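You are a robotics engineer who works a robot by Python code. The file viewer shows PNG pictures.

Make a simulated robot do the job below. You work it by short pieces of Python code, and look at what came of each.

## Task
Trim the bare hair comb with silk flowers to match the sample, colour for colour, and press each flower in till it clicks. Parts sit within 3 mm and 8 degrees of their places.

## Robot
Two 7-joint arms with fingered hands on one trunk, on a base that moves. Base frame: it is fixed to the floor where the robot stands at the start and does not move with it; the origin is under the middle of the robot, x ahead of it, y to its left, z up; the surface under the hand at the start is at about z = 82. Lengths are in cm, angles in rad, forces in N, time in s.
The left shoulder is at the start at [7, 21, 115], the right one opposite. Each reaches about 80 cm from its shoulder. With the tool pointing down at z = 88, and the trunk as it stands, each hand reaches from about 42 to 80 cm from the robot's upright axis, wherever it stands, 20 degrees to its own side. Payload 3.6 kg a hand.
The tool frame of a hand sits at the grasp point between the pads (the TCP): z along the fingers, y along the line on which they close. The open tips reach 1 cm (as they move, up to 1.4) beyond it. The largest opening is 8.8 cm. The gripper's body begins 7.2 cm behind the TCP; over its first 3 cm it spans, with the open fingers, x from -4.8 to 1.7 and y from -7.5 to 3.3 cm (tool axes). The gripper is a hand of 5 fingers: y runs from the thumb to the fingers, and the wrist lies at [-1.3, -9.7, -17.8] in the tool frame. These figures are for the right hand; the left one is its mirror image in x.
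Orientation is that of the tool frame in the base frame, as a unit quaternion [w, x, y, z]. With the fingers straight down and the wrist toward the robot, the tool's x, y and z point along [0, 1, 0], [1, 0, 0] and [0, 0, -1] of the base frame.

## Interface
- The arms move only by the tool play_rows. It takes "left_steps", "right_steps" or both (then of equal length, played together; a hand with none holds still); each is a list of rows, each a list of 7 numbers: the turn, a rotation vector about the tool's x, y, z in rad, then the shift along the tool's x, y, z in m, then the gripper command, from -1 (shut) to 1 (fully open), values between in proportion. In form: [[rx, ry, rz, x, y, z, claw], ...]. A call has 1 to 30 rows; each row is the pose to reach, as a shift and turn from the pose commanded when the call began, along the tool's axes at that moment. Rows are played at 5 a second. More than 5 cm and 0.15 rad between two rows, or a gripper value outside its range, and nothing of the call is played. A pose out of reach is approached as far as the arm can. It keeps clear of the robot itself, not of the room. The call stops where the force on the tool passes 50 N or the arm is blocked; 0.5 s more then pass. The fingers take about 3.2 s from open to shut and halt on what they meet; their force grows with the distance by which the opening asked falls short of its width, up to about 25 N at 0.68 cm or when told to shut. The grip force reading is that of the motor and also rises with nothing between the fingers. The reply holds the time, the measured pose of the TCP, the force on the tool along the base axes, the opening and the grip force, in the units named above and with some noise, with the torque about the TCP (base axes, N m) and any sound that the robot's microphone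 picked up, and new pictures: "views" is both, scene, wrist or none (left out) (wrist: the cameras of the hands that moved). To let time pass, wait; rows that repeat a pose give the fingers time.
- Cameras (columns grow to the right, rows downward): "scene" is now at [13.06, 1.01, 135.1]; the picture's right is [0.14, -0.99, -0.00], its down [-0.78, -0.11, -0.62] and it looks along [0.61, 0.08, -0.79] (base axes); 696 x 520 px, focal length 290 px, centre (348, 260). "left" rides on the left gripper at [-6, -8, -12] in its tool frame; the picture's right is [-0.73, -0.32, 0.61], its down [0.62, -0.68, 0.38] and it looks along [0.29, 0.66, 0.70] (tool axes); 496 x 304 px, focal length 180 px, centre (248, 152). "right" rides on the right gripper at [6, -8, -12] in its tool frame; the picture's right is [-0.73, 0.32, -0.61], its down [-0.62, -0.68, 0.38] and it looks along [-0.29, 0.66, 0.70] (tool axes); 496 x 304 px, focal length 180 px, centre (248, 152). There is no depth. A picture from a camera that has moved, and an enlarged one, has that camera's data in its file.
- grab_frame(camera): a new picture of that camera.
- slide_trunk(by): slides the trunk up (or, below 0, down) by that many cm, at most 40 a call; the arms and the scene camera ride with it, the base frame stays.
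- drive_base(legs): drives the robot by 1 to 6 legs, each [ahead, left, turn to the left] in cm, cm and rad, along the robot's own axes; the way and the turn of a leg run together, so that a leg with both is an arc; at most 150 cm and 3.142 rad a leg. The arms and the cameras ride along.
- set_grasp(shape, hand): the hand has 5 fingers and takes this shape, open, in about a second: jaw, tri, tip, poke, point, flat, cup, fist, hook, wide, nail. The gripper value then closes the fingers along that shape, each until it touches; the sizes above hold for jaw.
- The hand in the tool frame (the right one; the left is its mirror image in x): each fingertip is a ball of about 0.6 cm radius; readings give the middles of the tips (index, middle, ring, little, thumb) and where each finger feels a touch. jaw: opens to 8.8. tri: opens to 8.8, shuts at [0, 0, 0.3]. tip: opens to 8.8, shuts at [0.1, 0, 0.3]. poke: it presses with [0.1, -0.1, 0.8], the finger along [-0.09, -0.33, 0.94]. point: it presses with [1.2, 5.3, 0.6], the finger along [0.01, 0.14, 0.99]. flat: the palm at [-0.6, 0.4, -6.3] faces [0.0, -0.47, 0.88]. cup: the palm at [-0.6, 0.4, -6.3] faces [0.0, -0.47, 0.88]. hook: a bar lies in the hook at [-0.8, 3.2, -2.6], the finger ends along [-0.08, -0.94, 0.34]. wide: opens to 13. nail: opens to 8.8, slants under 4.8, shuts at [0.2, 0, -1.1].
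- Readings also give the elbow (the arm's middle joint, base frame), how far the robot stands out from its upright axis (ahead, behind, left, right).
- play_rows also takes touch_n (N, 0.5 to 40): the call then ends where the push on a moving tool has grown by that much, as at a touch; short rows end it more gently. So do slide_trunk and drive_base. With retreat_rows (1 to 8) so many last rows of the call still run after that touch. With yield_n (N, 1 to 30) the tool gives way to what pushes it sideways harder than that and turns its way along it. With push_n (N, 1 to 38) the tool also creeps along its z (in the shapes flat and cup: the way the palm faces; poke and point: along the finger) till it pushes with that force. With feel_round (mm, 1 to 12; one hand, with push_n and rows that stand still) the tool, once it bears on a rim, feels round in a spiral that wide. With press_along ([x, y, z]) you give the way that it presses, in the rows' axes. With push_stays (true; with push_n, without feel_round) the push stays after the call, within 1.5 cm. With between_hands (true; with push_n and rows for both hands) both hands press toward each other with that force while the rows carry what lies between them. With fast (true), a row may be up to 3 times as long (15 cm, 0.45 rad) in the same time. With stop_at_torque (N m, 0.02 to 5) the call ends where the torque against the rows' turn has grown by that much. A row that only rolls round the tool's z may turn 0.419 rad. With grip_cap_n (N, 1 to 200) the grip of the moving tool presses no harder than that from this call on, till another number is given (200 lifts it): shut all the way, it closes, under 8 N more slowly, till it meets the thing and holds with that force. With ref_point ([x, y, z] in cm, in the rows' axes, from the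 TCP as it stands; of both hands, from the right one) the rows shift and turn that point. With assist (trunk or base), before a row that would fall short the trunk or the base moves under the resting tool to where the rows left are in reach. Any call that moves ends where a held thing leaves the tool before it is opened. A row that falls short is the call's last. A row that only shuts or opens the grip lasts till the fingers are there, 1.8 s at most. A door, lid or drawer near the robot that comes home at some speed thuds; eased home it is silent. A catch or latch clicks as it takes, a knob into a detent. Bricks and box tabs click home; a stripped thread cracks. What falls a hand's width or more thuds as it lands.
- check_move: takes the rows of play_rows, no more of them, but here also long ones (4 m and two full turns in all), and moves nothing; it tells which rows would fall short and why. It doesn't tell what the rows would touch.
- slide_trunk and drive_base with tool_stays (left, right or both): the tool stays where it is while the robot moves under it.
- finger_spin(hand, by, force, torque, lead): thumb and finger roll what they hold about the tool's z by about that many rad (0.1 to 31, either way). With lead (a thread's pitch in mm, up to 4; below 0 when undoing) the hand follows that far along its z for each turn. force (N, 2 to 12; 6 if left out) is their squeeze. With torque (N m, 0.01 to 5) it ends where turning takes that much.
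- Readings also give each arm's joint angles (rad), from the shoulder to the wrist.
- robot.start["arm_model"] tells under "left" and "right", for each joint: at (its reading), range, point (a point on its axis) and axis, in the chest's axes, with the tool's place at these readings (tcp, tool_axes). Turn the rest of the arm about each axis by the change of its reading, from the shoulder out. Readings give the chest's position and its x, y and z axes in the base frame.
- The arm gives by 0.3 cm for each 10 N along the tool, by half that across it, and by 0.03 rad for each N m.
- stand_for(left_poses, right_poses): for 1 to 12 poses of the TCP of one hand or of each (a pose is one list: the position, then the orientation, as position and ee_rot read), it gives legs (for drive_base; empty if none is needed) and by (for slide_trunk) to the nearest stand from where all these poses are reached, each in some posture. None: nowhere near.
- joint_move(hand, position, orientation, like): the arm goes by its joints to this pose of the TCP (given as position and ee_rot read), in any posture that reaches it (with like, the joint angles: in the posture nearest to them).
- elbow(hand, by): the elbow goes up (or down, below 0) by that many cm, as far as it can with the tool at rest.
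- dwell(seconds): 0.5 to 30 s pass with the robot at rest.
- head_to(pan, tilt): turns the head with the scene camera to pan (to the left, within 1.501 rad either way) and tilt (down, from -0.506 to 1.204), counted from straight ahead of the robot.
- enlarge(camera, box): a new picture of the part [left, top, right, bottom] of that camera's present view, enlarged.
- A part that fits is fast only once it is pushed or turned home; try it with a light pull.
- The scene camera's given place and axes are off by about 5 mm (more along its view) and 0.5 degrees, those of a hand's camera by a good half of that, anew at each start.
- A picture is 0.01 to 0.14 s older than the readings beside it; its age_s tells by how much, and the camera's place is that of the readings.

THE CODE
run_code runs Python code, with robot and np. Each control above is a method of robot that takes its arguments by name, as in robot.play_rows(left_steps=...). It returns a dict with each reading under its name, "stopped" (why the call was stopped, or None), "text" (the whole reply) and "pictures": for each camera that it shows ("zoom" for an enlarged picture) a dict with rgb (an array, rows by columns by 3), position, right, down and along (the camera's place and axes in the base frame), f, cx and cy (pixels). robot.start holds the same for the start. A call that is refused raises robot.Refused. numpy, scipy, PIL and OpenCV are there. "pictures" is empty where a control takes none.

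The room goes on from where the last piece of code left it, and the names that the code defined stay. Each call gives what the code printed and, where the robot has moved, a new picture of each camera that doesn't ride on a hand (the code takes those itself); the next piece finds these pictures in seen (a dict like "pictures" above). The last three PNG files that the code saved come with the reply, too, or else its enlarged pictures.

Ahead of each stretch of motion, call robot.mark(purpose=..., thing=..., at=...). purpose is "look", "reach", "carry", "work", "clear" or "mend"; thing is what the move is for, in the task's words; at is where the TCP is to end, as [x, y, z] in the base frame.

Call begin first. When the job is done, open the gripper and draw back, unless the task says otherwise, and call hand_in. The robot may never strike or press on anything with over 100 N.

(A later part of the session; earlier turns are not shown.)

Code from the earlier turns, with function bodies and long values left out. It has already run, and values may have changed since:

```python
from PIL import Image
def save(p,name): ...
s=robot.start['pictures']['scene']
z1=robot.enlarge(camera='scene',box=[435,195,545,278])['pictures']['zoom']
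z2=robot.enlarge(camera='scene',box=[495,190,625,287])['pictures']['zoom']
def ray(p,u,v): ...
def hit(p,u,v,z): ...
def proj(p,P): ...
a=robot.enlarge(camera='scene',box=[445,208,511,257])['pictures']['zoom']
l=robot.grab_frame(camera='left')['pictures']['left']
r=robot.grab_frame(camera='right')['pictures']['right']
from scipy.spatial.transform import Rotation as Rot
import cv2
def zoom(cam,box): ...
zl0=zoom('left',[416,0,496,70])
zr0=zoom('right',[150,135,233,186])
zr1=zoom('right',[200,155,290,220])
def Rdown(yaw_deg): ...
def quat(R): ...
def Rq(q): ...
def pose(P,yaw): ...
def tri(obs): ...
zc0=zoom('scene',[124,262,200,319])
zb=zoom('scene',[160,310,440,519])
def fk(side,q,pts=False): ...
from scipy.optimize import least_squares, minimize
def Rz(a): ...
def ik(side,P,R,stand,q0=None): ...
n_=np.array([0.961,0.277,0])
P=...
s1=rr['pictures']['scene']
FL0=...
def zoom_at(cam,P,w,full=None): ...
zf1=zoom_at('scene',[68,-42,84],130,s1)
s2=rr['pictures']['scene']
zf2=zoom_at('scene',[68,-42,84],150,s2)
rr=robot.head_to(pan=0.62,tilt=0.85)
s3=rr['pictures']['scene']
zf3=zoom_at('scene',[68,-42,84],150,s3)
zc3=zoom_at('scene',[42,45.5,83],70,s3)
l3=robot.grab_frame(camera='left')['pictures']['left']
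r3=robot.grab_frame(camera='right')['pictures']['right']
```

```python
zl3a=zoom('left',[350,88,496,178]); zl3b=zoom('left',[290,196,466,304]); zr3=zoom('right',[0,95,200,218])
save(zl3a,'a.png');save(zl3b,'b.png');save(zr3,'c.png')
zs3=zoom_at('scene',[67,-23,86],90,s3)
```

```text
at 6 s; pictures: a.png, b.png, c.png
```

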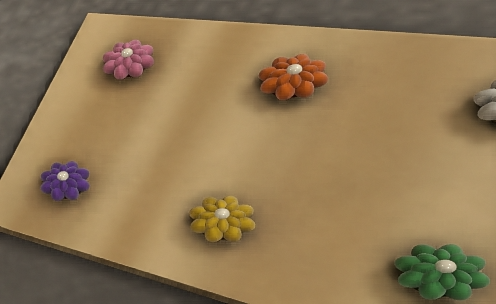

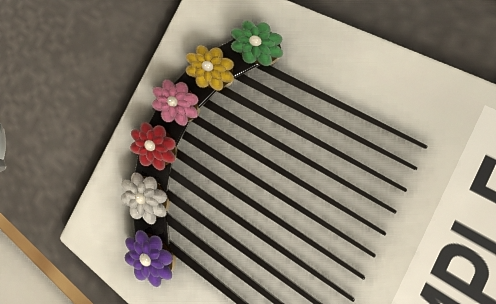

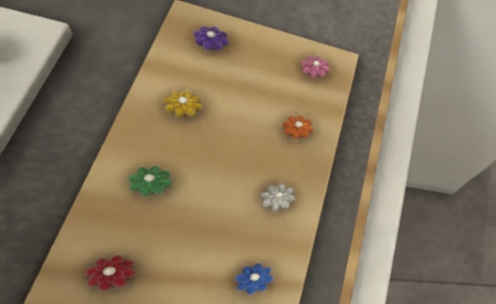

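```python
def find_pearl(p,P,search=0.7,white=False,rp=0.19):
    u,v=proj(p,P);H,W=p['rgb'].shape[:2]
    dep=(np.array(P)-p['position'])@p['along']
    if dep<=0: return None
    sc=p['f']/dep
    if not(5<u<W-5 and 5<v<H-5): return None
    im=p['rgb'].astype(np.float32); m=cv2.GaussianBlur(im.min(2),(0,0),0.7)
    big=cv2.GaussianBlur(m,(0,0),rp*sc*0.6)-cv2.GaussianBlur(m,(0,0),rp*sc*1.5)
    yy,xx=np.mgrid[:H,:W]
    big[(xx-u)**2+(yy-v)**2>(search*sc)**2]=-1e9
    v0,u0=np.unravel_index(big.argmax(),big.shape)
    d=np.hypot(xx-u0,yy-v0)
    pk=np.median(m[d<rp*sc*0.6]);bg=np.median(m[(d>rp*sc*1.6)&(d<rp*sc*2.3)])
    th=bg+(pk-bg)*(0.6 if white else 0.38)
    mask=((m>th)&(d<rp*sc*2.2)).astype(np.uint8)
    n,lab=cv2.connectedComponents(mask)
    if lab[v0,u0]==0: return None
    mk=lab==lab[v0,u0]
    rad=np.sqrt(mk.sum()/np.pi)/sc
    return xx[mk].mean()+0.5,yy[mk].mean()+0.5,rad,pk-bg
PTS={n:P for n,P in FL0.items()}
for n,uv in zip(['purple','white','red','pink','yellow','green'],[(106,200),(176,153),(264,123),(365,113),(474,121),(585,148)]): PTS['s_'+n]=hit(a,*uv,86.33)
stock=[n for n in FL0]; samp=[n for n in PTS if n.startswith('s_')]
views=[('scene',a,samp),('scene',z2,stock),('scene',zf1,stock+['s_green','s_yellow','s_pink']),('scene',zf2,stock),('scene',zf3,stock),('scene',zs3,samp),
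 ('left',zl0,samp[:4]),('left',zl3a,['pink','orange','purple','yellow','green']),('left',zl3b,samp),('right',zr0,samp),('right',zr1,['purple','yellow','green']),('right',zr3,stock)]
OBS=[]
for cam,p,names in views:
    out=[]
    for n in names:
        f_=find_pearl(p,PTS[n],0.8,white='white' in n)
        if f_ is None: continue
        out.append((n,np.round(f_,2).tolist()))
        if 'white' not in n and f_[3]>50 and 0.12<f_[2]<0.33: OBS.append((cam,p,n,f_[0],f_[1]))
    print(cam,out)
```

```text
scene [('s_purple', [107.49, 200.5, 0.22, 123.46]), ('s_white', [201.88, 176.44, 0.21, 29.26]), ('s_red', [265.06, 123.35, 0.21, 138.0]), ('s_pink', [366.59, 112.44, 0.21, 88.92]), ('s_yellow', [475.29, 121.14, 0.22, 138.51]), ('s_green', [587.61, 148.44, 0.21, 113.34])]
scene [('purple', [155.47, 85.96, 0.26, 88.91]), ('pink', [289.62, 72.88, 0.21, 69.3]), ('yellow', [222.27, 174.37, 0.22, 118.23]), ('orange', [363.33, 158.18, 0.26, 110.85]), ('green', [296.95, 271.24, 0.22, 108.5]), ('white', [445.94, 252.65, 0.18, 53.18]), ('red', [380.19, 379.2, 0.23, 128.48]), ('blue', [534.53, 360.02, 0.24, 110.81])]
scene [('purple', [144.34, 238.28, 0.27, 92.02]), ('pink', [223.31, 155.16, 0.22, 69.65]), ('yellow', [252.32, 266.93, 0.21, 109.14]), ('orange', [326.63, 180.41, 0.21, 108.46]), ('green', [362.62, 295.22, 0.21, 109.23]), ('white', [433.31, 204.61, 0.17, 41.11]), ('red', [476.11, 324.8, 0.22, 138.09]), ('blue', [542.44, 231.55, 0.28, 116.41]), ('s_green', [97.04, 402.31, 0.29, 120.7]), ('s_yellow', [65.07, 404.44, 0.22, 137.19]), ('s_pink', [19.89, 437.37, 0.22, 84.92])]
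scene [('purple', [86.25, 282.08, 0.25, 116.53]), ('pink', [178.12, 143.4, 0.23, 88.02]), ('yellow', [222.54, 300.58, 0.24, 136.02]), ('orange', [306.44, 160.01, 0.23, 136.87]), ('green', [360.51, 319.55, 0.24, 115.27]), ('white', [447.35, 192.1, 0.22, 50.04]), ('red', [500.88, 338.62, 0.25, 125.62]), ('blue', [568.1, 193.7, 0.25, 119.7])]
scene [('purple', [219.84, 68.21, 0.24, 111.43]), ('pink', [375.86, 84.8, 0.22, 84.86]), ('yellow', [247.69, 176.91, 0.23, 130.97]), ('orange', [414.21, 195.8, 0.24, 125.32]), ('green', [279.28, 300.97, 0.23, 107.92]), ('white', [461.66, 322.15, 0.17, 47.38]), ('red', [316.03, 443.94, 0.25, 110.26]), ('blue', [509.31, 469.09, 0.24, 114.55])]
scene [('s_purple', [110.34, 258.73, 0.23, 134.54]), ('s_white', [188.73, 263.13, 0.27, 65.85]), ('s_red', [277.22, 222.74, 0.22, 131.34]), ('s_pink', [368.64, 232.61, 0.22, 84.04]), ('s_yellow', [459.27, 261.37, 0.22, 137.54]), ('s_green', [545.34, 307.73, 0.22, 113.18])]
left [('s_purple', [362.6, 205.21, 0.27, 134.45]), ('s_white', [359.88, 145.56, 0.22, 60.12]), ('s_red', [381.49, 89.36, 0.26, 137.37]), ('s_pink', [434.93, 25.35, 0.22, 81.22])]
left [('pink', [127.27, 52.29, 0.24, 76.9]), ('orange', [294.84, 69.05, 0.27, 125.89]), ('purple', [63.04, 175.9, 0.27, 118.0]), ('yellow', [222.62, 213.28, 0.26, 135.57]), ('green', [446.91, 266.01, 0.28, 96.72])]
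left [('s_purple', [145.2, 260.16, 0.27, 145.58]), ('s_white', [150.22, 217.62, 0.31, 163.84]), ('s_red', [149.78, 145.84, 0.26, 154.73]), ('s_pink', [172.32, 101.99, 0.23, 88.46]), ('s_yellow', [207.59, 66.03, 0.26, 151.05]), ('s_green', [255.28, 40.9, 0.26, 126.95])]
right [('s_purple', [124.69, 105.86, 0.25, 147.91]), ('s_white', [168.87, 112.84, 0.29, 60.3]), ('s_red', [249.5, 112.08, 0.24, 161.97]), ('s_pink', [304.58, 135.01, 0.22, 95.88]), ('s_yellow', [351.95, 168.94, 0.23, 161.8]), ('s_green', [390.41, 212.07, 0.22, 130.65])]
right [('purple', [250.26, 53.5, 0.24, 109.04]), ('yellow', [239.74, 140.5, 0.22, 120.85]), ('green', [227.72, 239.19, 0.23, 116.09])]
right [('purple', [220.29, 27.53, 0.28, 5.56]), ('pink', [316.89, 63.32, 0.27, 54.72]), ('yellow', [184.27, 100.17, 0.27, 69.02]), ('orange', [298.95, 124.11, 0.27, 118.53]), ('green', [150.22, 177.8, 0.28, 80.18]), ('white', [283.96, 203.14, 0.27, 34.47]), ('red', [110.5, 271.01, 0.29, 109.2]), ('blue', [254.96, 277.22, 0.3, 126.24])]
at 6 s; pictures: none, as the robot has not moved
```

```python
CAL={c:np.zeros(6) for c in ('scene','left','right')}
def camR(p):
    M=np.array([p['right'],p['down'],p['along']]).T;U,_,Vt=np.linalg.svd(M);return U@Vt
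def corr(p,cam,c=None):
    c=CAL[cam] if c is None else c
    R=camR(p);R2=R@Rot.from_rotvec(c[3:]).as_matrix()
    q=dict(p);q['position']=np.array(p['position'])+R@c[:3];q['right'],q['down'],q['along']=R2.T
    return q
SIG={'scene':np.array([.3,.3,.5,.005,.005,.005]),'left':np.array([.17,.17,.3,.003,.003,.003]),'right':np.array([.17,.17,.3,.003,.003,.003])}
def bundle(verbose=True):
    names=sorted({o[2] for o in OBS});cams=list(CAL)
    Rs=np.array([camR(o[1]) for o in OBS]);C=np.array([o[1]['position'] for o in OBS])
    D=np.array([[(o[3]-o[1]['cx'])/o[1]['f'],(o[4]-o[1]['cy'])/o[1]['f'],1] for o in OBS]);D/=np.linalg.norm(D,axis=1)[:,None]
    ci=np.array([cams.index(o[0]) for o in OBS]);pi=np.array([names.index(o[2]) for o in OBS])
    P0=np.array([PTS[n] for n in names])
    def rs(x):
        c=x[:18].reshape(3,6);P=x[18:].reshape(-1,3)
        o=C+np.einsum('nij,nj->ni',Rs,c[ci,:3]);d=np.einsum('nij,nj->ni',Rs,Rot.from_rotvec(c[ci,3:]).apply(D))
        q=P[pi]-o;dist=(q*d).sum(1);return q-d*dist[:,None],dist
    def f(x):
        e,dist=rs(x);c=x[:18].reshape(3,6)
        return np.r_[(e/np.hypot(0.02,0.0008*dist)[:,None]).ravel(),np.concatenate([c[i]/SIG[k] for i,k in enumerate(cams)]),(x[18:]-P0.ravel())/3]
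    sol=least_squares(f,np.r_[np.concatenate([CAL[c] for c in cams]),P0.ravel()],loss='soft_l1',f_scale=2,x_scale='jac')
    sd=np.sqrt(np.diag(np.linalg.inv(sol.jac.T@sol.jac)))
    for i,c in enumerate(cams): CAL[c]=sol.x[6*i:6*i+6]
    for i,n in enumerate(names): PTS[n]=sol.x[18+3*i:21+3*i]
    e,dist=rs(sol.x)
    if verbose:
        for i,c in enumerate(cams): print(c,CAL[c][:3],(CAL[c][3:]*1000).round(1),'sd',sd[6*i:6*i+3],(sd[6*i+3:6*i+6]*1000).round(1))
        for i,n in enumerate(names): print(n,PTS[n],'sd',sd[18+3*i:21+3*i].round(2),'res',np.linalg.norm(e[pi==i],axis=1).round(2))
    return e
OBS=[o for o in OBS if not(o[1] is zf1 and o[2]=='s_green')]
OBS+=[('scene',z2,'white',445.9,252.6),('scene',zf1,'white',433.3,204.6),('scene',zf3,'white',460.5,322.2),('right',zr3,'white',279.5,195)]
e=bundle()
def ortho(p,C,half,res=100,yaw=0):
    n=int(2*half*res);g=(np.arange(n)+0.5)/res-half
    X=-g[:,None]*np.ones(n)[None];Y=-g[None]*np.ones(n)[:,None]
    Q=np.stack([X,Y,0*X],-1)@Rz(np.radians(yaw)).T+np.array(C)-p['position']
    dep=Q@p['along'];U=p['cx']+p['f']*(Q@p['right'])/dep-0.5;V=p['cy']+p['f']*(Q@p['down'])/dep-0.5
    return cv2.remap(np.ascontiguousarray(p['rgb']),U.astype(np.float32),V.astype(np.float32),cv2.INTER_CUBIC)
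PTS['s_white']=hit(corr(a,'scene'),177,153,PTS['s_red'][2])
rows=[]
for grp in (samp,['purple','pink','yellow','orange','green','green']):
    ims=[]
    for n in grp:
        zz=corr(zoom_at('left',PTS[n],82,l3),'left')
        ims.append(ortho(zz,PTS[n]-[0,0,0.5],1.4,70,yaw=16))
    rows.append(np.hstack(ims))
Image.fromarray(np.vstack(rows)).save('a.png')
```

```text
scene [-0.026  0.115 -0.209] [-0.9  0.7 -9.7] sd [0.08  0.131 0.128] [1.3 1.1 0.7]
left [-0.165  0.204  0.166] [0.9 0.6 0.3] sd [0.1   0.105 0.159] [2.  2.5 1.4]
right [-0.015 -0.09  -0.044] [-1.2  1.1  4.1] sd [0.124 0.109 0.14 ] [2.  2.2 1.6]
blue [ 60.572 -47.804  84.998] sd [0.08 0.05 0.18] res [0.05 0.04 0.   0.   0.  ]
green [ 64.363 -39.425  84.882] sd [0.08 0.05 0.17] res [0.01 0.02 0.02 0.01 0.03 0.04 0.01]
orange [ 72.111 -44.377  84.912] sd [0.09 0.05 0.17] res [0.04 0.01 0.01 0.   0.04 0.05]
pink [ 77.891 -42.675  84.871] sd [0.1  0.06 0.18] res [0.03 0.01 0.02 0.01 0.03 0.05]
purple [ 75.853 -35.961  84.896] sd [0.1  0.06 0.18] res [0.04 0.03 0.02 0.02 0.02 0.03]
red [ 58.613 -41.149  84.897] sd [0.08 0.05 0.17] res [0.02 0.02 0.02 0.   0.  ]
s_green [ 67.548 -28.237  86.19 ] sd [0.09 0.05 0.18] res [0.01 0.01 0.   0.01]
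s_pink [ 67.954 -23.405  86.243] sd [0.09 0.05 0.17] res [0.03 0.03 0.01 0.03 0.01 0.04]
s_purple [ 64.224 -17.31   86.197] sd [0.08 0.05 0.17] res [0.02 0.01 0.03 0.02 0.07]
s_red [ 67.272 -21.073  86.205] sd [0.09 0.05 0.17] res [0.02 0.01 0.03 0.01 0.04]
s_yellow [ 68.088 -25.856  86.184] sd [0.09 0.05 0.18] res [0.02 0.02 0.   0.01 0.02]
white [ 66.306 -46.137  85.024] sd [0.09 0.06 0.18] res [0.04 0.02 0.03 0.03]
yellow [ 70.125 -37.715  84.847] sd [0.09 0.05 0.17] res [0.01 0.01 0.03 0.01 0.01 0.02 0.01]
at 6 s; pictures: a.png
```

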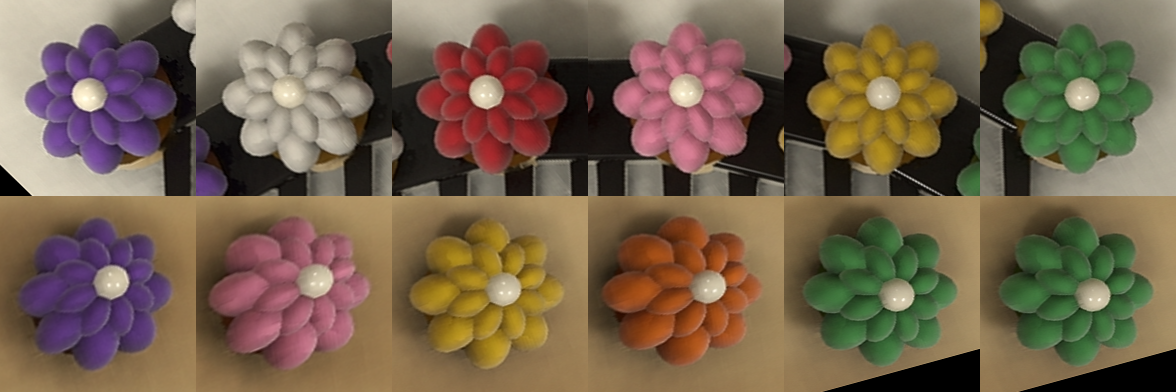

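```python
S=lambda p:corr(p,'scene');L=lambda p:corr(p,'left');Rr=lambda p:corr(p,'right')
print('board',tri([(S(z2),296,49),(S(zf1),214,133),(S(zf3),410,58),(L(zl3a),87,13),(Rr(zr3),358,54)]))
print('board',tri([(S(z2),55,73),(S(zf1),68,286),(S(zf3),134,29),(Rr(zr3),176,0)]))
print('plate',tri([(S(z1),12,174),(L(zl3b),60,241),(Rr(zr0),72,17)]))
print('table corner',tri([(S(s),656,303),(S(s3),634,456),(S(s1),336,154),(Rr(r3),145,593-304)]))
print('table corner',tri([(S(s),535,166),(L(l3),309,70),(Rr(r3),179,385-304)]))
zs_=zoom_at('scene',PTS['s_green'],40,s3); zp_=zoom_at('scene',PTS['purple'],40,s3)
def draw_circle(im,p,C,r,col):
    pts=np.array([proj(p,np.array(C)+r*np.array([np.cos(t),np.sin(t),0])) for t in np.linspace(0,2*np.pi,60)])
    cv2.polylines(im,[np.round((pts-0.5)*16).astype(np.int32)],True,col,1,cv2.LINE_AA,4)
save(zs_,'a.png')
# socket discs in the start picture
im=zc0['rgb'].copy()
cs=[(85.5,216),(196,166),(306.5,134.5),(412,124.5),(508,136),(588.5,169.5)]
for zz in (82.5,83,83.5):
    Q=np.array([hit(S(zc0),*c,zz) for c in cs]);print(zz,np.linalg.norm(np.diff(Q,axis=0),axis=1),np.linalg.norm(Q[0]-Q[-1]))
print(np.linalg.norm(PTS['s_purple']-PTS['s_green']))
Q=np.array([hit(S(zc0),*c,83) for c in cs]);print(Q)
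d=Q[0]-Q[-1];print('comb yaw',np.degrees(np.arctan2(d[1],d[0]))-90);d=PTS['s_purple']-PTS['s_green'];print('sample yaw',np.degrees(np.arctan2(d[1],d[0]))-90)
for q in Q:
    draw_circle(im,S(zc0),q,0.92,(255,0,0));draw_circle(im,S(zc0),q,0.33,(0,255,0))
Image.fromarray(cv2.resize(im[70:290],None,fx=2,fy=2,interpolation=cv2.INTER_CUBIC)).save('b.png')
stand=(15.14,-23.87,-0.198,0)
for n,y in zip(['purple','white','red','pink','yellow','green'],[10,22,18,10,0,-8]):
    for dy in (0,45,90):
        q,e,m,Ps=ik('left',PTS[n],Rdown(y-dy),stand);print(n,y-dy,q.round(2),round(e,2),round(m,2))
```

```text
board (array([ 81.616, -44.643,  83.554]), array([0.067, 0.046, 0.018, 0.108, 0.066]))
board (array([ 77.872, -32.257,  83.517]), array([0.003, 0.027, 0.023, 0.004]))
plate (array([ 67.109, -13.554,  84.179]), array([0.036, 0.029, 0.06 ]))
table corner (array([ 51.707, -59.15 ,  82.479]), array([0.711, 0.509, 0.332, 1.476]))
table corner (array([100.825, -45.969,  81.482]), array([0.487, 0.596, 0.198]))
82.5 [2.434 2.433 2.431 2.444 2.447] 11.398339811267926
83 [2.411 2.41  2.408 2.421 2.424] 11.290183419509384
83.5 [2.388 2.387 2.385 2.398 2.4  ] 11.182027027750856
11.42136547803604
[[39.542 50.612 83.   ]
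 [41.215 48.876 83.   ]
 [42.437 46.799 83.   ]
 [43.077 44.477 83.   ]
 [43.103 42.056 83.   ]
 [42.485 39.713 83.   ]]
comb yaw 15.11202436851653
sample yaw 16.919903817618362
purple 10 [ 1.59  0.06 -2.04  1.22  1.05 -1.18  1.78] 0.0 0.23
purple -35 [ 1.35  0.33 -1.64  1.34  0.94 -0.9   0.82] 0.0 0.52
purple -80 [ 1.28  0.29 -1.46  1.03  1.67 -0.89 -0.6 ] 0.0 0.52
white 22 [ 1.62 -0.34 -2.15  1.03  1.32 -1.36  2.07] 0.0 0.06
white -23 [ 1.49 -0.   -1.87  1.38  0.87 -1.1   1.47] 0.0 0.31
white -68 [ 1.3   0.15 -1.59  1.32  1.16 -0.82  0.27] 0.0 0.55
red 18 [ 1.83 -0.27 -2.23  1.58  1.35 -1.3   2.42] 0.0 0.12
red -27 [ 1.63  0.1  -2.03  1.83  0.8  -1.14  1.77] 0.0 0.27
red -72 [ 1.32  0.35 -1.67  1.77  0.99 -0.85  0.52] 0.0 0.56
pink 10 [ 1.41 -0.2  -1.8   0.71  0.95 -1.21  1.5 ] 0.0 0.2
pink -35 [ 1.32  0.06 -1.57  0.96  0.99 -0.88  0.67] 0.0 0.46
pink -80 [ 1.3  -0.09 -1.33  0.44  1.7  -0.96 -0.86] 0.0 0.31
yellow 0 [ 1.64  0.09 -2.07  1.47  0.99 -1.17  1.85] 0.0 0.24
yellow -45 [ 1.35  0.36 -1.67  1.53  0.91 -0.89  0.81] 0.0 0.52
yellow -90 [ 1.28  0.32 -1.51  1.23  1.68 -0.89 -0.6 ] 0.0 0.53
green -8 [ 1.68  0.06 -2.1   1.66  0.95 -1.17  1.93] 0.0 0.24
green -53 [ 1.36  0.36 -1.71  1.69  0.88 -0.9   0.84] 0.0 0.51
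green -98 [ 1.29  0.33 -1.56  1.41  1.66 -0.88 -0.56] 0.0 0.54
at 6 s; pictures: a.png, b.png
```

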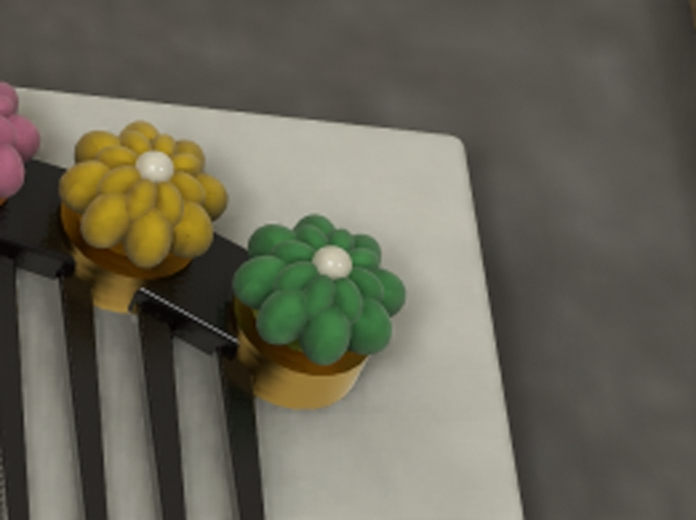

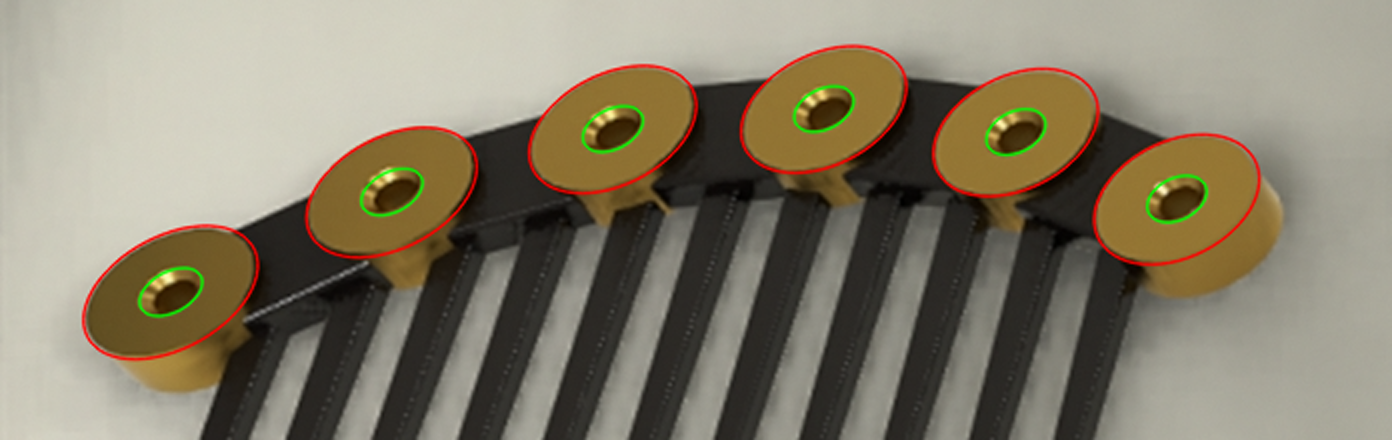

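```python
def state(n=6):
    rs=[robot.grab_frame(camera='left') for _ in range(n)]
    return rs
t_=state(3); print([ (x.get('left_position'),x['pictures']['left']['position']) for x in t_]); print(t_[0].keys())
LAST=rr
def cur(r=None):
    r=LAST if r is None else r
    return np.array(r['left_position'],float),Rq(r['left_ee_rot'])
def gv(op): return float(np.clip(op/4.4-1,-1,1))
def rows_from(poses,grips,base=None):
    P0,Rb=cur() if base is None else base
    if np.isscalar(grips): grips=[grips]*len(poses)
    return [[*map(float,Rot.from_matrix(Rb.T@R).as_rotvec()),*map(float,Rb.T@(np.array(P)-P0)/100),float(g)] for (P,R),g in zip(poses,grips)]
def ease(n,acc=0.3):
    t=np.linspace(0,1,1001);v=np.minimum(1,np.minimum(t,1-t)/acc)+0.08;s_=np.cumsum(v);s_=(s_-s_[0])/(s_[-1]-s_[0])
    return np.interp(np.arange(1,n+1)/n,t,s_)
def line(P1,R1,n,base=None):
    P0,Rb=cur() if base is None else base
    rv=Rot.from_matrix(Rb.T@R1).as_rotvec()
    return [(P0+(np.array(P1)-P0)*k,Rb@Rot.from_rotvec(rv*k).as_matrix()) for k in ease(n)]
def brief(r):
    skip=('right_','trunk','robot x','stands','chest','head')
    print('\n'.join(x for x in r['text'].split('\n') if not x.startswith(skip)))
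def play(rows,show=True,**kw):
    global LAST
    LAST=robot.play_rows(left_steps=rows,**kw)
    if show: brief(LAST)
    return LAST
SOCK=np.array([hit(S(zc0),*c,82.4) for c in cs]);print(SOCK)
for i,y in [(0,-7.4),(0,15),(1,37.6),(2,37.6),(3,-7.4),(4,-7.4),(5,-7.4)]:
    for dz in (1.2,8):
        q,e,m,Ps=ik('left',SOCK[i]+[0,0,dz],Rdown(y),stand);print(i,y,q.round(2),round(e,2),round(m,2))
rows=rows_from(line([*PTS['purple'][:2],89.0],Rdown(-50.75),10),gv(3.4))
print(robot.check_move(left_steps=rows)['text'])
```

```text
[(None, array([ 63.04, -26.63, 116.82])), (None, array([ 63.04, -26.63, 116.82])), (None, array([ 63.04, -26.63, 116.82]))]
dict_keys(['stopped', 'text', 'taken', 'pictures'])
[[39.849 51.183 82.4  ]
 [41.541 49.426 82.4  ]
 [42.777 47.325 82.4  ]
 [43.425 44.977 82.4  ]
 [43.451 42.528 82.4  ]
 [42.826 40.158 82.4  ]]
0 -7.4 [ 2.37  1.95 -2.05  0.3   1.88 -1.38 -1.61] 0.01 0.04
0 -7.4 [ 1.81  2.01 -1.86  0.6   2.22 -1.32 -1.44] 0.0 0.09
0 15 [ 2.    2.2  -1.97  0.91  1.94 -0.96 -0.99] 0.0 0.37
0 15 [ 1.75  2.21 -1.78  1.02  1.99 -1.   -0.88] 0.0 0.36
1 37.6 [ 1.63  2.22 -2.03  1.28  1.77 -0.52 -0.18] 0.0 0.35
1 37.6 [ 1.48  2.27 -1.8   1.37  1.76 -0.65 -0.12] 0.0 0.29
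2 37.6 [ 1.43  2.19 -2.03  1.39  1.79 -0.39 -0.03] 0.0 0.38
2 37.6 [ 1.34  2.27 -1.79  1.47  1.76 -0.55  0.  ] 0.0 0.29
3 -7.4 [ 1.9   2.18 -2.03  1.07  2.11 -1.03 -1.24] 0.0 0.38
3 -7.4 [ 1.65  2.19 -1.8   1.17  2.18 -1.07 -1.15] 0.0 0.34
4 -7.4 [ 1.83  2.24 -2.01  1.24  2.1  -0.95 -1.16] 0.0 0.32
4 -7.4 [ 1.61  2.26 -1.79  1.33  2.16 -1.01 -1.08] 0.0 0.31
5 -7.4 [ 1.74  2.3  -2.    1.39  2.11 -0.87 -1.11] 0.0 0.27
5 -7.4 [ 1.57  2.32 -1.79  1.47  2.14 -0.95 -1.02] 0.0 0.24
every row is in reach
left fingertips at the last pose, as now bent (base frame): [[78.4, -40.0, 89.0], [79.6, -39.2, 88.9], [80.6, -38.3, 89.2], [81.5, -37.3, 90.8], [72.5, -32.0, 89.1]]
at 6 s; pictures: scene
```

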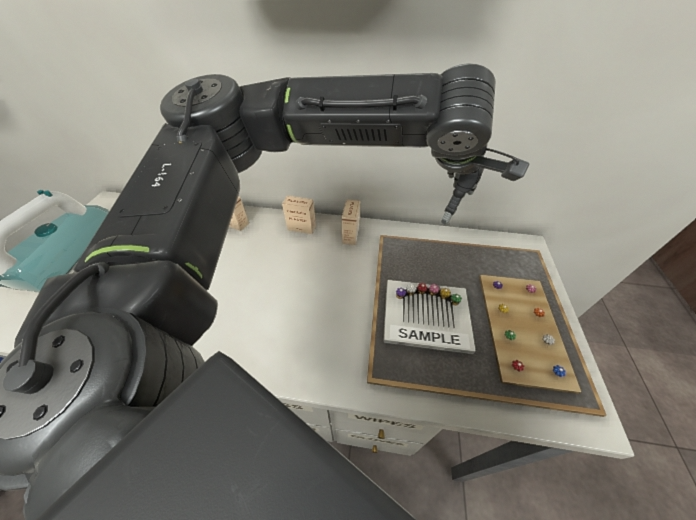

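```python
Ph=[*PTS['purple'][:2],89.0]
robot.mark(purpose='reach',thing='purple silk flower',at=[float(PTS['purple'][0]),float(PTS['purple'][1]),84.8])
LAST=robot.set_grasp(shape='tip',hand='left'); brief(LAST)
YAW=-28.25
play(rows_from(line(Ph,Rdown(YAW),10),gv(3.4)),views='both')
l4=LAST['pictures']['left'];s4=LAST['pictures']['scene'];R4=LAST
save(l4,'a.png')
zl4=zoom('left',[220,150,330,218]);save(zl4,'b.png')
zs4=zoom_at('scene',np.array(Ph)+[0,0,-1],90,s4);save(zs4,'c.png')
```

```text
time: 7.3
left_position: [72.15, -22.24, 104.77]
left_ee_rot: [-0.001, 0.774, 0.634, 0.0]
left_wrist_force: [0.4, 0.0, 0.2]
left_wrist_torque: [0.01, -0.02, -0.01]
left_finger_gap: 8.58
left_grasp_force: 0.1
left_shape: tip
left_fingertips: [[0.01, 4.84, 0.17], [0.8, -0.25, -3.45], [2.13, -0.6, -4.23], [2.96, -0.72, -4.58], [0.05, -5.05, 0.08]]
left_joint angles: [1.747, 0.73, -1.539, 1.887, 1.147, -1.414, 1.185]
left_elbow: [53.64, 8.75, 119.58]
time: 10.7
left_position: [75.67, -35.92, 89.17]
left_ee_rot: [-0.002, 0.858, 0.513, -0.001]
left_wrist_force: [0.7, -0.3, -0.2]
left_wrist_torque: [0.01, 0.01, 0.02]
left_finger_gap: 3.38
left_grasp_force: 0.1
left_shape: tip
left_fingertips: [[0.01, 2.34, 0.32], [0.69, -0.22, -3.98], [2.09, -0.57, -4.66], [3.06, -0.73, -5.26], [0.02, -2.39, 0.16]]
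left_joint angles: [1.546, 0.318, -1.791, 1.417, 1.016, -0.944, 1.051]
left_elbow: [56.85, -3.77, 113.5]
left joints allow a turn about the tool's z of: [1.396, -1.396]
at 11 s; pictures: scene, a.png, b.png, c.png
```

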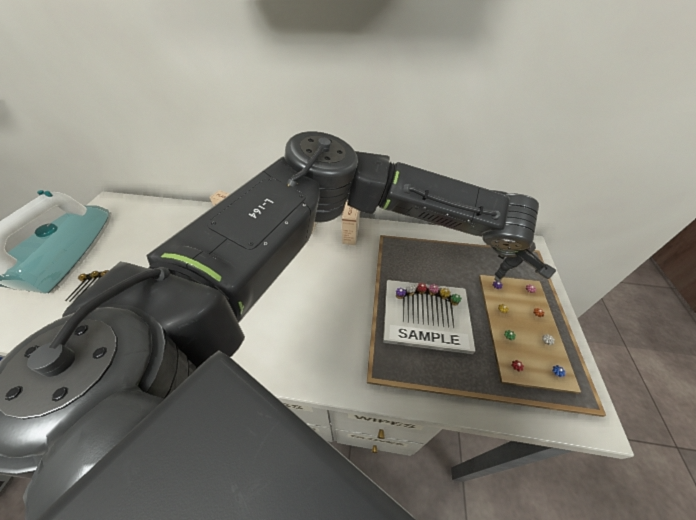

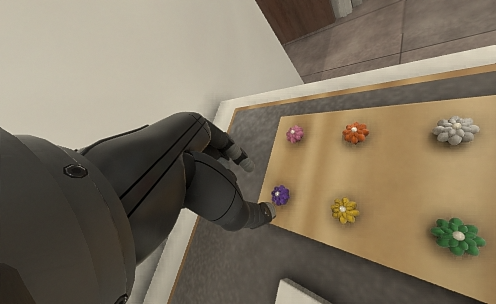

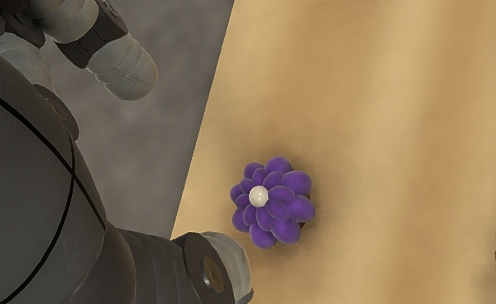

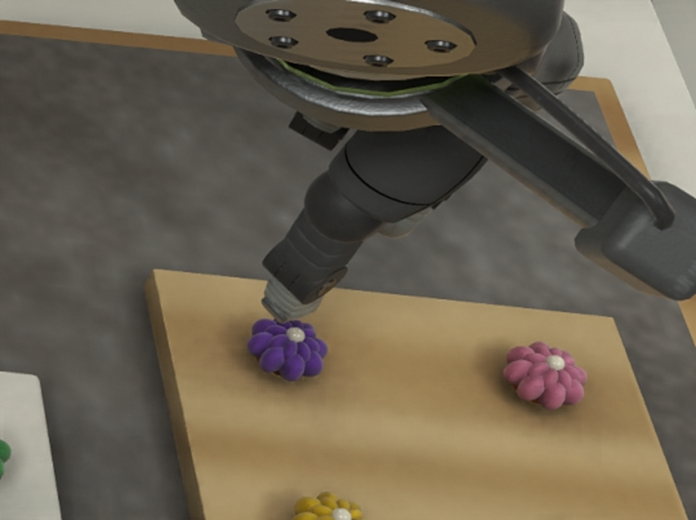

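```python
def observe(cam,names,w=None,add=True,search=0.4):
    full=robot.grab_frame(camera=cam)['pictures'][cam];H,W=full['rgb'].shape[:2];out={}
    for n in names:
        u,v=proj(corr(full,cam),PTS[n])
        if not(8<u<W-8 and 8<v<H-8): continue
        z=zoom_at(cam,PTS[n],w or W/6,corr(full,cam))
        f_=find_pearl(corr(z,cam),PTS[n],search,white='white' in n,rp=0.21)
        if f_ is None: continue
        P=hit(corr(z,cam),f_[0],f_[1],PTS[n][2])
        ok=f_[3]>50 and 0.15<f_[2]<0.36 and 'white' not in n
        print(cam,n,np.round(f_,2),'d',(P-PTS[n]).round(2),ok)
        if ok and add: OBS.append((cam,z,n,f_[0],f_[1]))
        out[n]=(z,f_)
    return out
o4=observe('left',stock)
e=bundle()
zc4=zoom_at('scene',SOCK[1],50,S(s4));im=zc4['rgb'].copy()
for q in SOCK: draw_circle(im,S(zc4),q,0.92,(255,0,0))
Image.fromarray(im).save('a.png')
im=zl4['rgb'].copy();P,R=cur()
def draw_ball(im,p,C,r,col):
    o=p['position'];d=(C-o)/np.linalg.norm(C-o);e1=np.cross(d,[0,0,1]);e1/=np.linalg.norm(e1);e2=np.cross(d,e1)
    pts=np.array([proj(p,C+r*(np.cos(t)*e1+np.sin(t)*e2)) for t in np.linspace(0,2*np.pi,60)])
    cv2.polylines(im,[np.round((pts-0.5)*16).astype(np.int32)],True,col,1,cv2.LINE_AA,4)
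for k in (0,4): draw_ball(im,L(zl4),P+R@np.array(LAST['left_fingertips'][k]),0.65,(255,0,0))
Image.fromarray(cv2.resize(im,None,fx=2,fy=2)).save('b.png')
zr4=zoom_at('right',PTS['purple']+[0,0,2.5],70);im=zr4['rgb'].copy()
for k in (0,4): draw_ball(im,Rr(zr4),P+R@np.array(LAST['left_fingertips'][k]),0.65,(255,0,0))
Image.fromarray(cv2.resize(im,None,fx=2,fy=2)).save('c.png')
print(R.T@(l4['position']-P), R.T@(zl4['position']-P), R.T@camR(zl4))
```

```text
left purple [248.83 152.53   0.23  96.43] d [-0.02 -0.    0.  ] True
left pink [248.32 150.75   0.2   76.84] d [ 0.01 -0.02  0.  ] True
left yellow [250.32 154.28   0.25 144.08] d [-0.03  0.01  0.  ] True
left orange [249.34 151.92   0.24 136.58] d [-0.02 -0.    0.  ] True
left green [276.2  151.97   0.27 110.18] d [-0.02 -0.02  0.  ] True
left white [270.52 152.66   0.16  38.  ] d [0.02 0.01 0.  ] False
scene [-0.028  0.123 -0.214] [-0.7  0.8 -9.7] sd [0.077 0.127 0.124] [1.2 1.  0.6]
left [-0.192  0.205  0.188] [0.6 1.8 0.1] sd [0.09  0.086 0.139] [1.2 1.3 0.9]
right [-0.005 -0.088 -0.062] [-1.2  1.   4.1] sd [0.121 0.109 0.134] [2.  2.1 1.6]
blue [ 60.561 -47.8    85.013] sd [0.07 0.05 0.17] res [0.05 0.04 0.   0.   0.  ]
green [ 64.354 -39.427  84.895] sd [0.07 0.05 0.16] res [0.01 0.01 0.02 0.01 0.03 0.04 0.02 0.01]
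orange [ 72.102 -44.372  84.923] sd [0.08 0.05 0.17] res [0.04 0.01 0.01 0.   0.04 0.05 0.  ]
pink [ 77.88  -42.675  84.89 ] sd [0.09 0.05 0.17] res [0.03 0.01 0.02 0.01 0.03 0.05 0.01]
purple [ 75.835 -35.957  84.913] sd [0.09 0.05 0.17] res [0.04 0.03 0.01 0.02 0.02 0.03 0.  ]
red [ 58.601 -41.145  84.913] sd [0.07 0.05 0.17] res [0.02 0.02 0.02 0.   0.  ]
s_green [ 67.541 -28.237  86.199] sd [0.08 0.05 0.17] res [0.01 0.01 0.   0.01]
s_pink [ 67.947 -23.406  86.253] sd [0.07 0.05 0.16] res [0.03 0.03 0.01 0.04 0.01 0.04]
s_purple [ 64.219 -17.312  86.204] sd [0.07 0.05 0.16] res [0.02 0.01 0.03 0.02 0.07]
s_red [ 67.265 -21.075  86.213] sd [0.07 0.05 0.16] res [0.02 0.01 0.03 0.01 0.04]
s_yellow [ 68.081 -25.857  86.193] sd [0.08 0.05 0.17] res [0.02 0.01 0.   0.01 0.02]
white [ 66.295 -46.134  85.039] sd [0.08 0.06 0.17] res [0.04 0.02 0.03 0.03]
yellow [ 70.103 -37.703  84.874] sd [0.08 0.05 0.16] res [0.01 0.02 0.02 0.01 0.01 0.02 0.02 0.01]
[ -6.013  -7.934 -11.847] [ -6.013  -7.934 -11.847] [[-0.726  0.623  0.292]
 [-0.321 -0.682  0.658]
 [ 0.609  0.383  0.695]]
at 11 s; pictures: a.png, b.png, c.png
```

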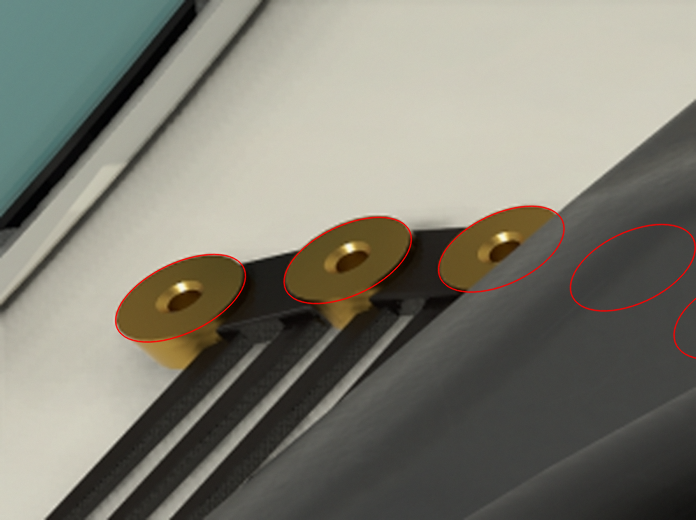

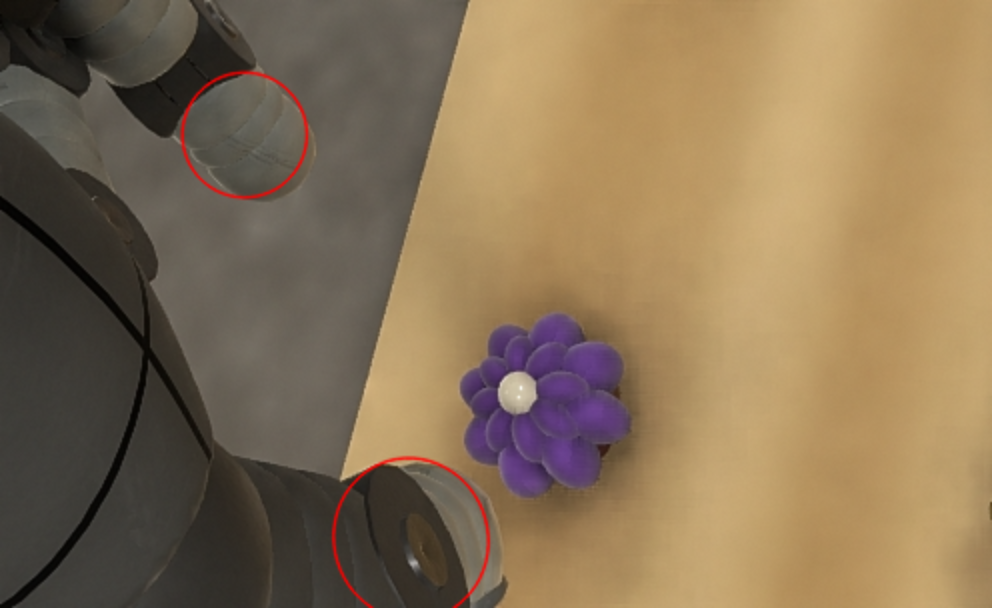

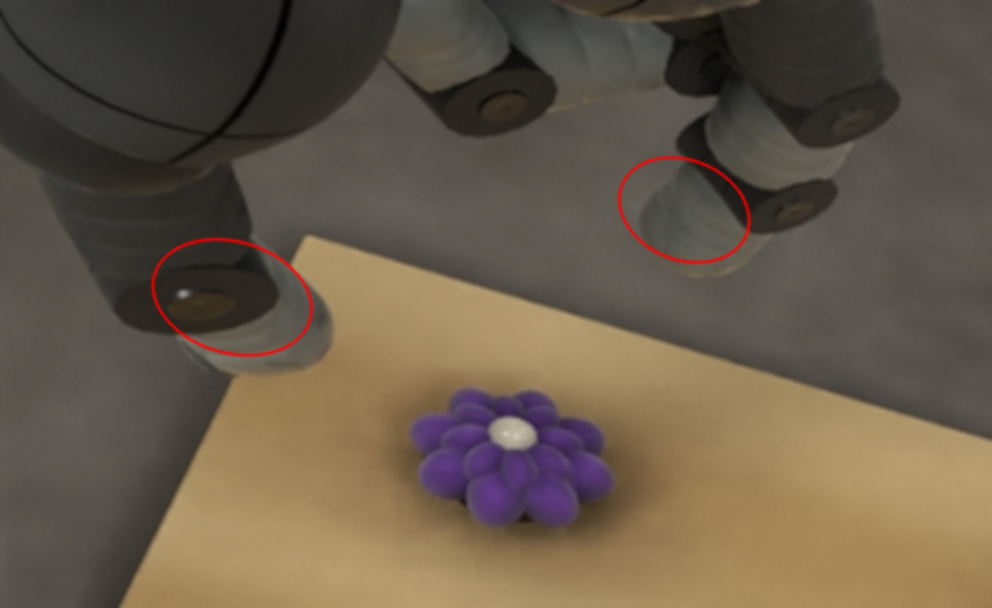

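```python
Ms=[Rq(robot.start['left_ee_rot']).T@camR(l),Rq(rr['left_ee_rot']).T@camR(l3),Rq(R4['left_ee_rot']).T@camR(l4)]
for M in Ms: print(M.round(4).tolist())
Mr=[Rq(robot.start['right_ee_rot']).T@camR(r),Rq(rr['right_ee_rot']).T@camR(r3)]
for M in Mr: print(M.round(4).tolist())
Fx=np.diag([-1,1,1.])
MM=Rot.from_matrix(np.array(Ms+[Fx@M@Fx for M in Mr])).mean().as_matrix();print(MM.round(4).tolist())
def tool_of(p):
    R=camR(p)@MM.T;return np.array(p['position'])-R@np.array([-6,-8,-12.]),R
def cur(r=None):
    return tool_of(robot.grab_frame(camera='left')['pictures']['left'])
P,R=cur();print(P,R)
ims=[]
for zz in (L(zl4),Rr(zr4),S(zs4)):
    im=zz['rgb'].copy()
    for k in (0,4): draw_ball(im,zz,P+R@np.array(LAST['left_fingertips'][k]),0.62,(255,0,0))
    ims.append(im)
Image.fromarray(cv2.resize(np.vstack(ims[:2]),None,fx=2,fy=2)).save('a.png')
Image.fromarray(cv2.resize(ims[2][150:400,180:450],None,fx=3,fy=3)).save('b.png')
```

```text
[[-0.7265, 0.6238, 0.2883], [-0.3228, -0.6801, 0.6582], [0.6066, 0.3851, 0.6955]]
[[-0.7263, 0.6217, 0.2931], [-0.321, -0.6839, 0.6552], [0.6078, 0.3818, 0.6963]]
[[-0.7256, 0.6233, 0.2916], [-0.3212, -0.6815, 0.6575], [0.6085, 0.3834, 0.6947]]
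[[-0.7258, -0.6241, -0.2895], [0.3231, -0.6807, 0.6575], [-0.6074, 0.3837, 0.6956]]
[[-0.7271, -0.6219, -0.2908], [0.3224, -0.6834, 0.655], [-0.6061, 0.3825, 0.6974]]
[[-0.7263, 0.6229, 0.2906], [-0.3221, -0.6819, 0.6567], [0.6073, 0.3833, 0.6959]]
[ 75.742 -35.955  89.034] [[ 0.473  0.881 -0.002]
 [ 0.881 -0.473  0.003]
 [ 0.002 -0.003 -1.   ]]
at 11 s; pictures: a.png, b.png
```

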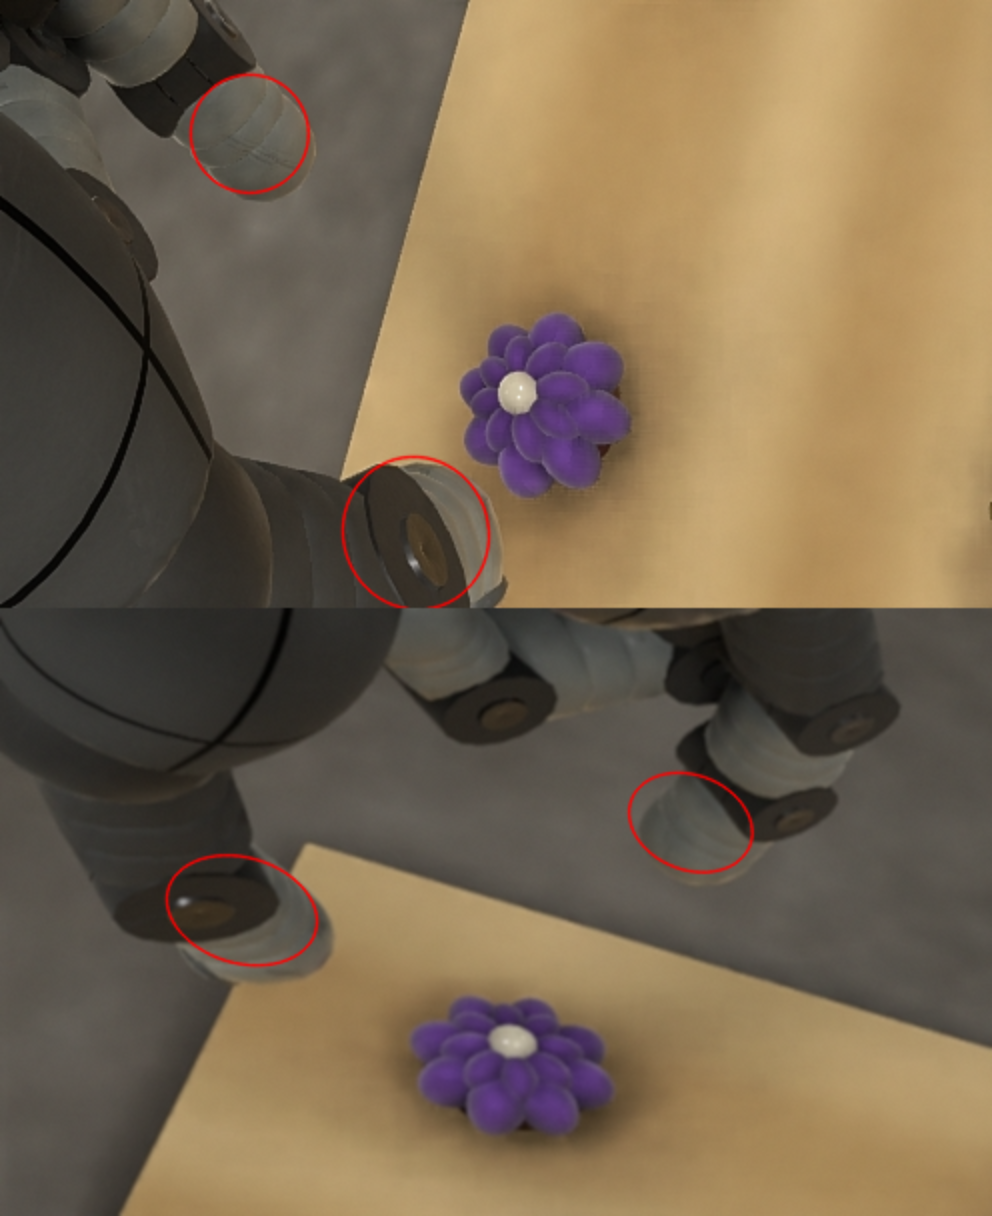

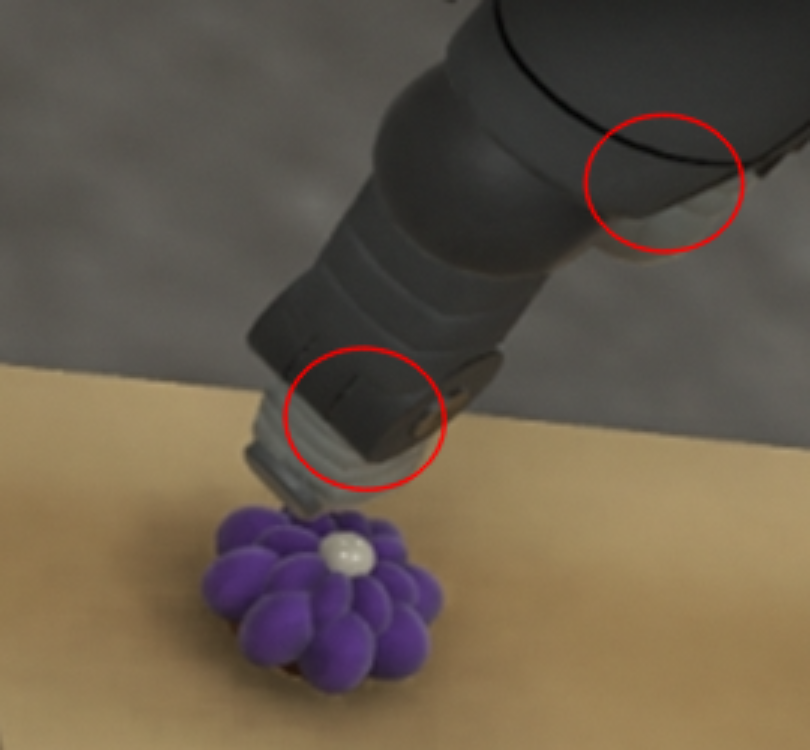

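```python
Pg=np.array([*PTS['purple'][:2],84.8])
play(rows_from(line(Pg,Rdown(YAW),8),gv(3.4)),touch_n=3)
P,R=cur();print(P,R)
def look3(tag=''):
    P,R=cur()
    zl=zoom('left',[215,160,298,211]);zr=zoom_at('right',P+[0,0,-0.8],60);zs=zoom_at('scene',P+[0,0,-0.8],60)
    Image.fromarray(cv2.resize(zl['rgb'],None,fx=2,fy=2,interpolation=cv2.INTER_CUBIC)).save('a.png')
    Image.fromarray(cv2.resize(zr['rgb'],None,fx=2,fy=2,interpolation=cv2.INTER_CUBIC)).save('b.png');save(zs,'c.png')
    return zl,zr,zs
V5=look3()
print('pearl in tool',R.T@(PTS['purple']-P))
f_=find_pearl(L(V5[0]),PTS['purple'],0.4,rp=0.21);print(f_,proj(L(V5[0]),PTS['purple']))
```

```text
time: 13.3
left_position: [75.76, -35.91, 85.0]
left_ee_rot: [0.001, 0.858, 0.513, -0.002]
left_wrist_force: [-0.6, -0.1, 1.4]
left_wrist_torque: [0.0, 0.03, -0.03]
left_finger_gap: 3.38
left_grasp_force: 0.1
left_shape: tip
left_fingertips: [[0.01, 2.34, 0.32], [0.69, -0.22, -3.98], [2.09, -0.57, -4.66], [3.06, -0.73, -5.26], [0.02, -2.39, 0.16]]
left_touch: [[-0.27, 2.47, 0.99], -, -, -, -]
left_joint angles: [1.461, 0.297, -1.819, 1.358, 0.934, -0.871, 1.082]
left_elbow: [56.76, -4.14, 111.58]
left joints allow a turn about the tool's z of: [1.396, -1.396]
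[ 75.812 -35.899  84.809] [[ 0.473  0.881 -0.001]
 [ 0.881 -0.473 -0.007]
 [-0.007  0.002 -1.   ]]
pearl in tool [-0.042  0.048 -0.104]
(np.float64(232.41558441558442), np.float64(136.9181818181818), np.float64(0.22076050367664524), np.float32(84.37819)) [230.606 135.771]
at 13 s; pictures: scene, a.png, b.png, c.png
```

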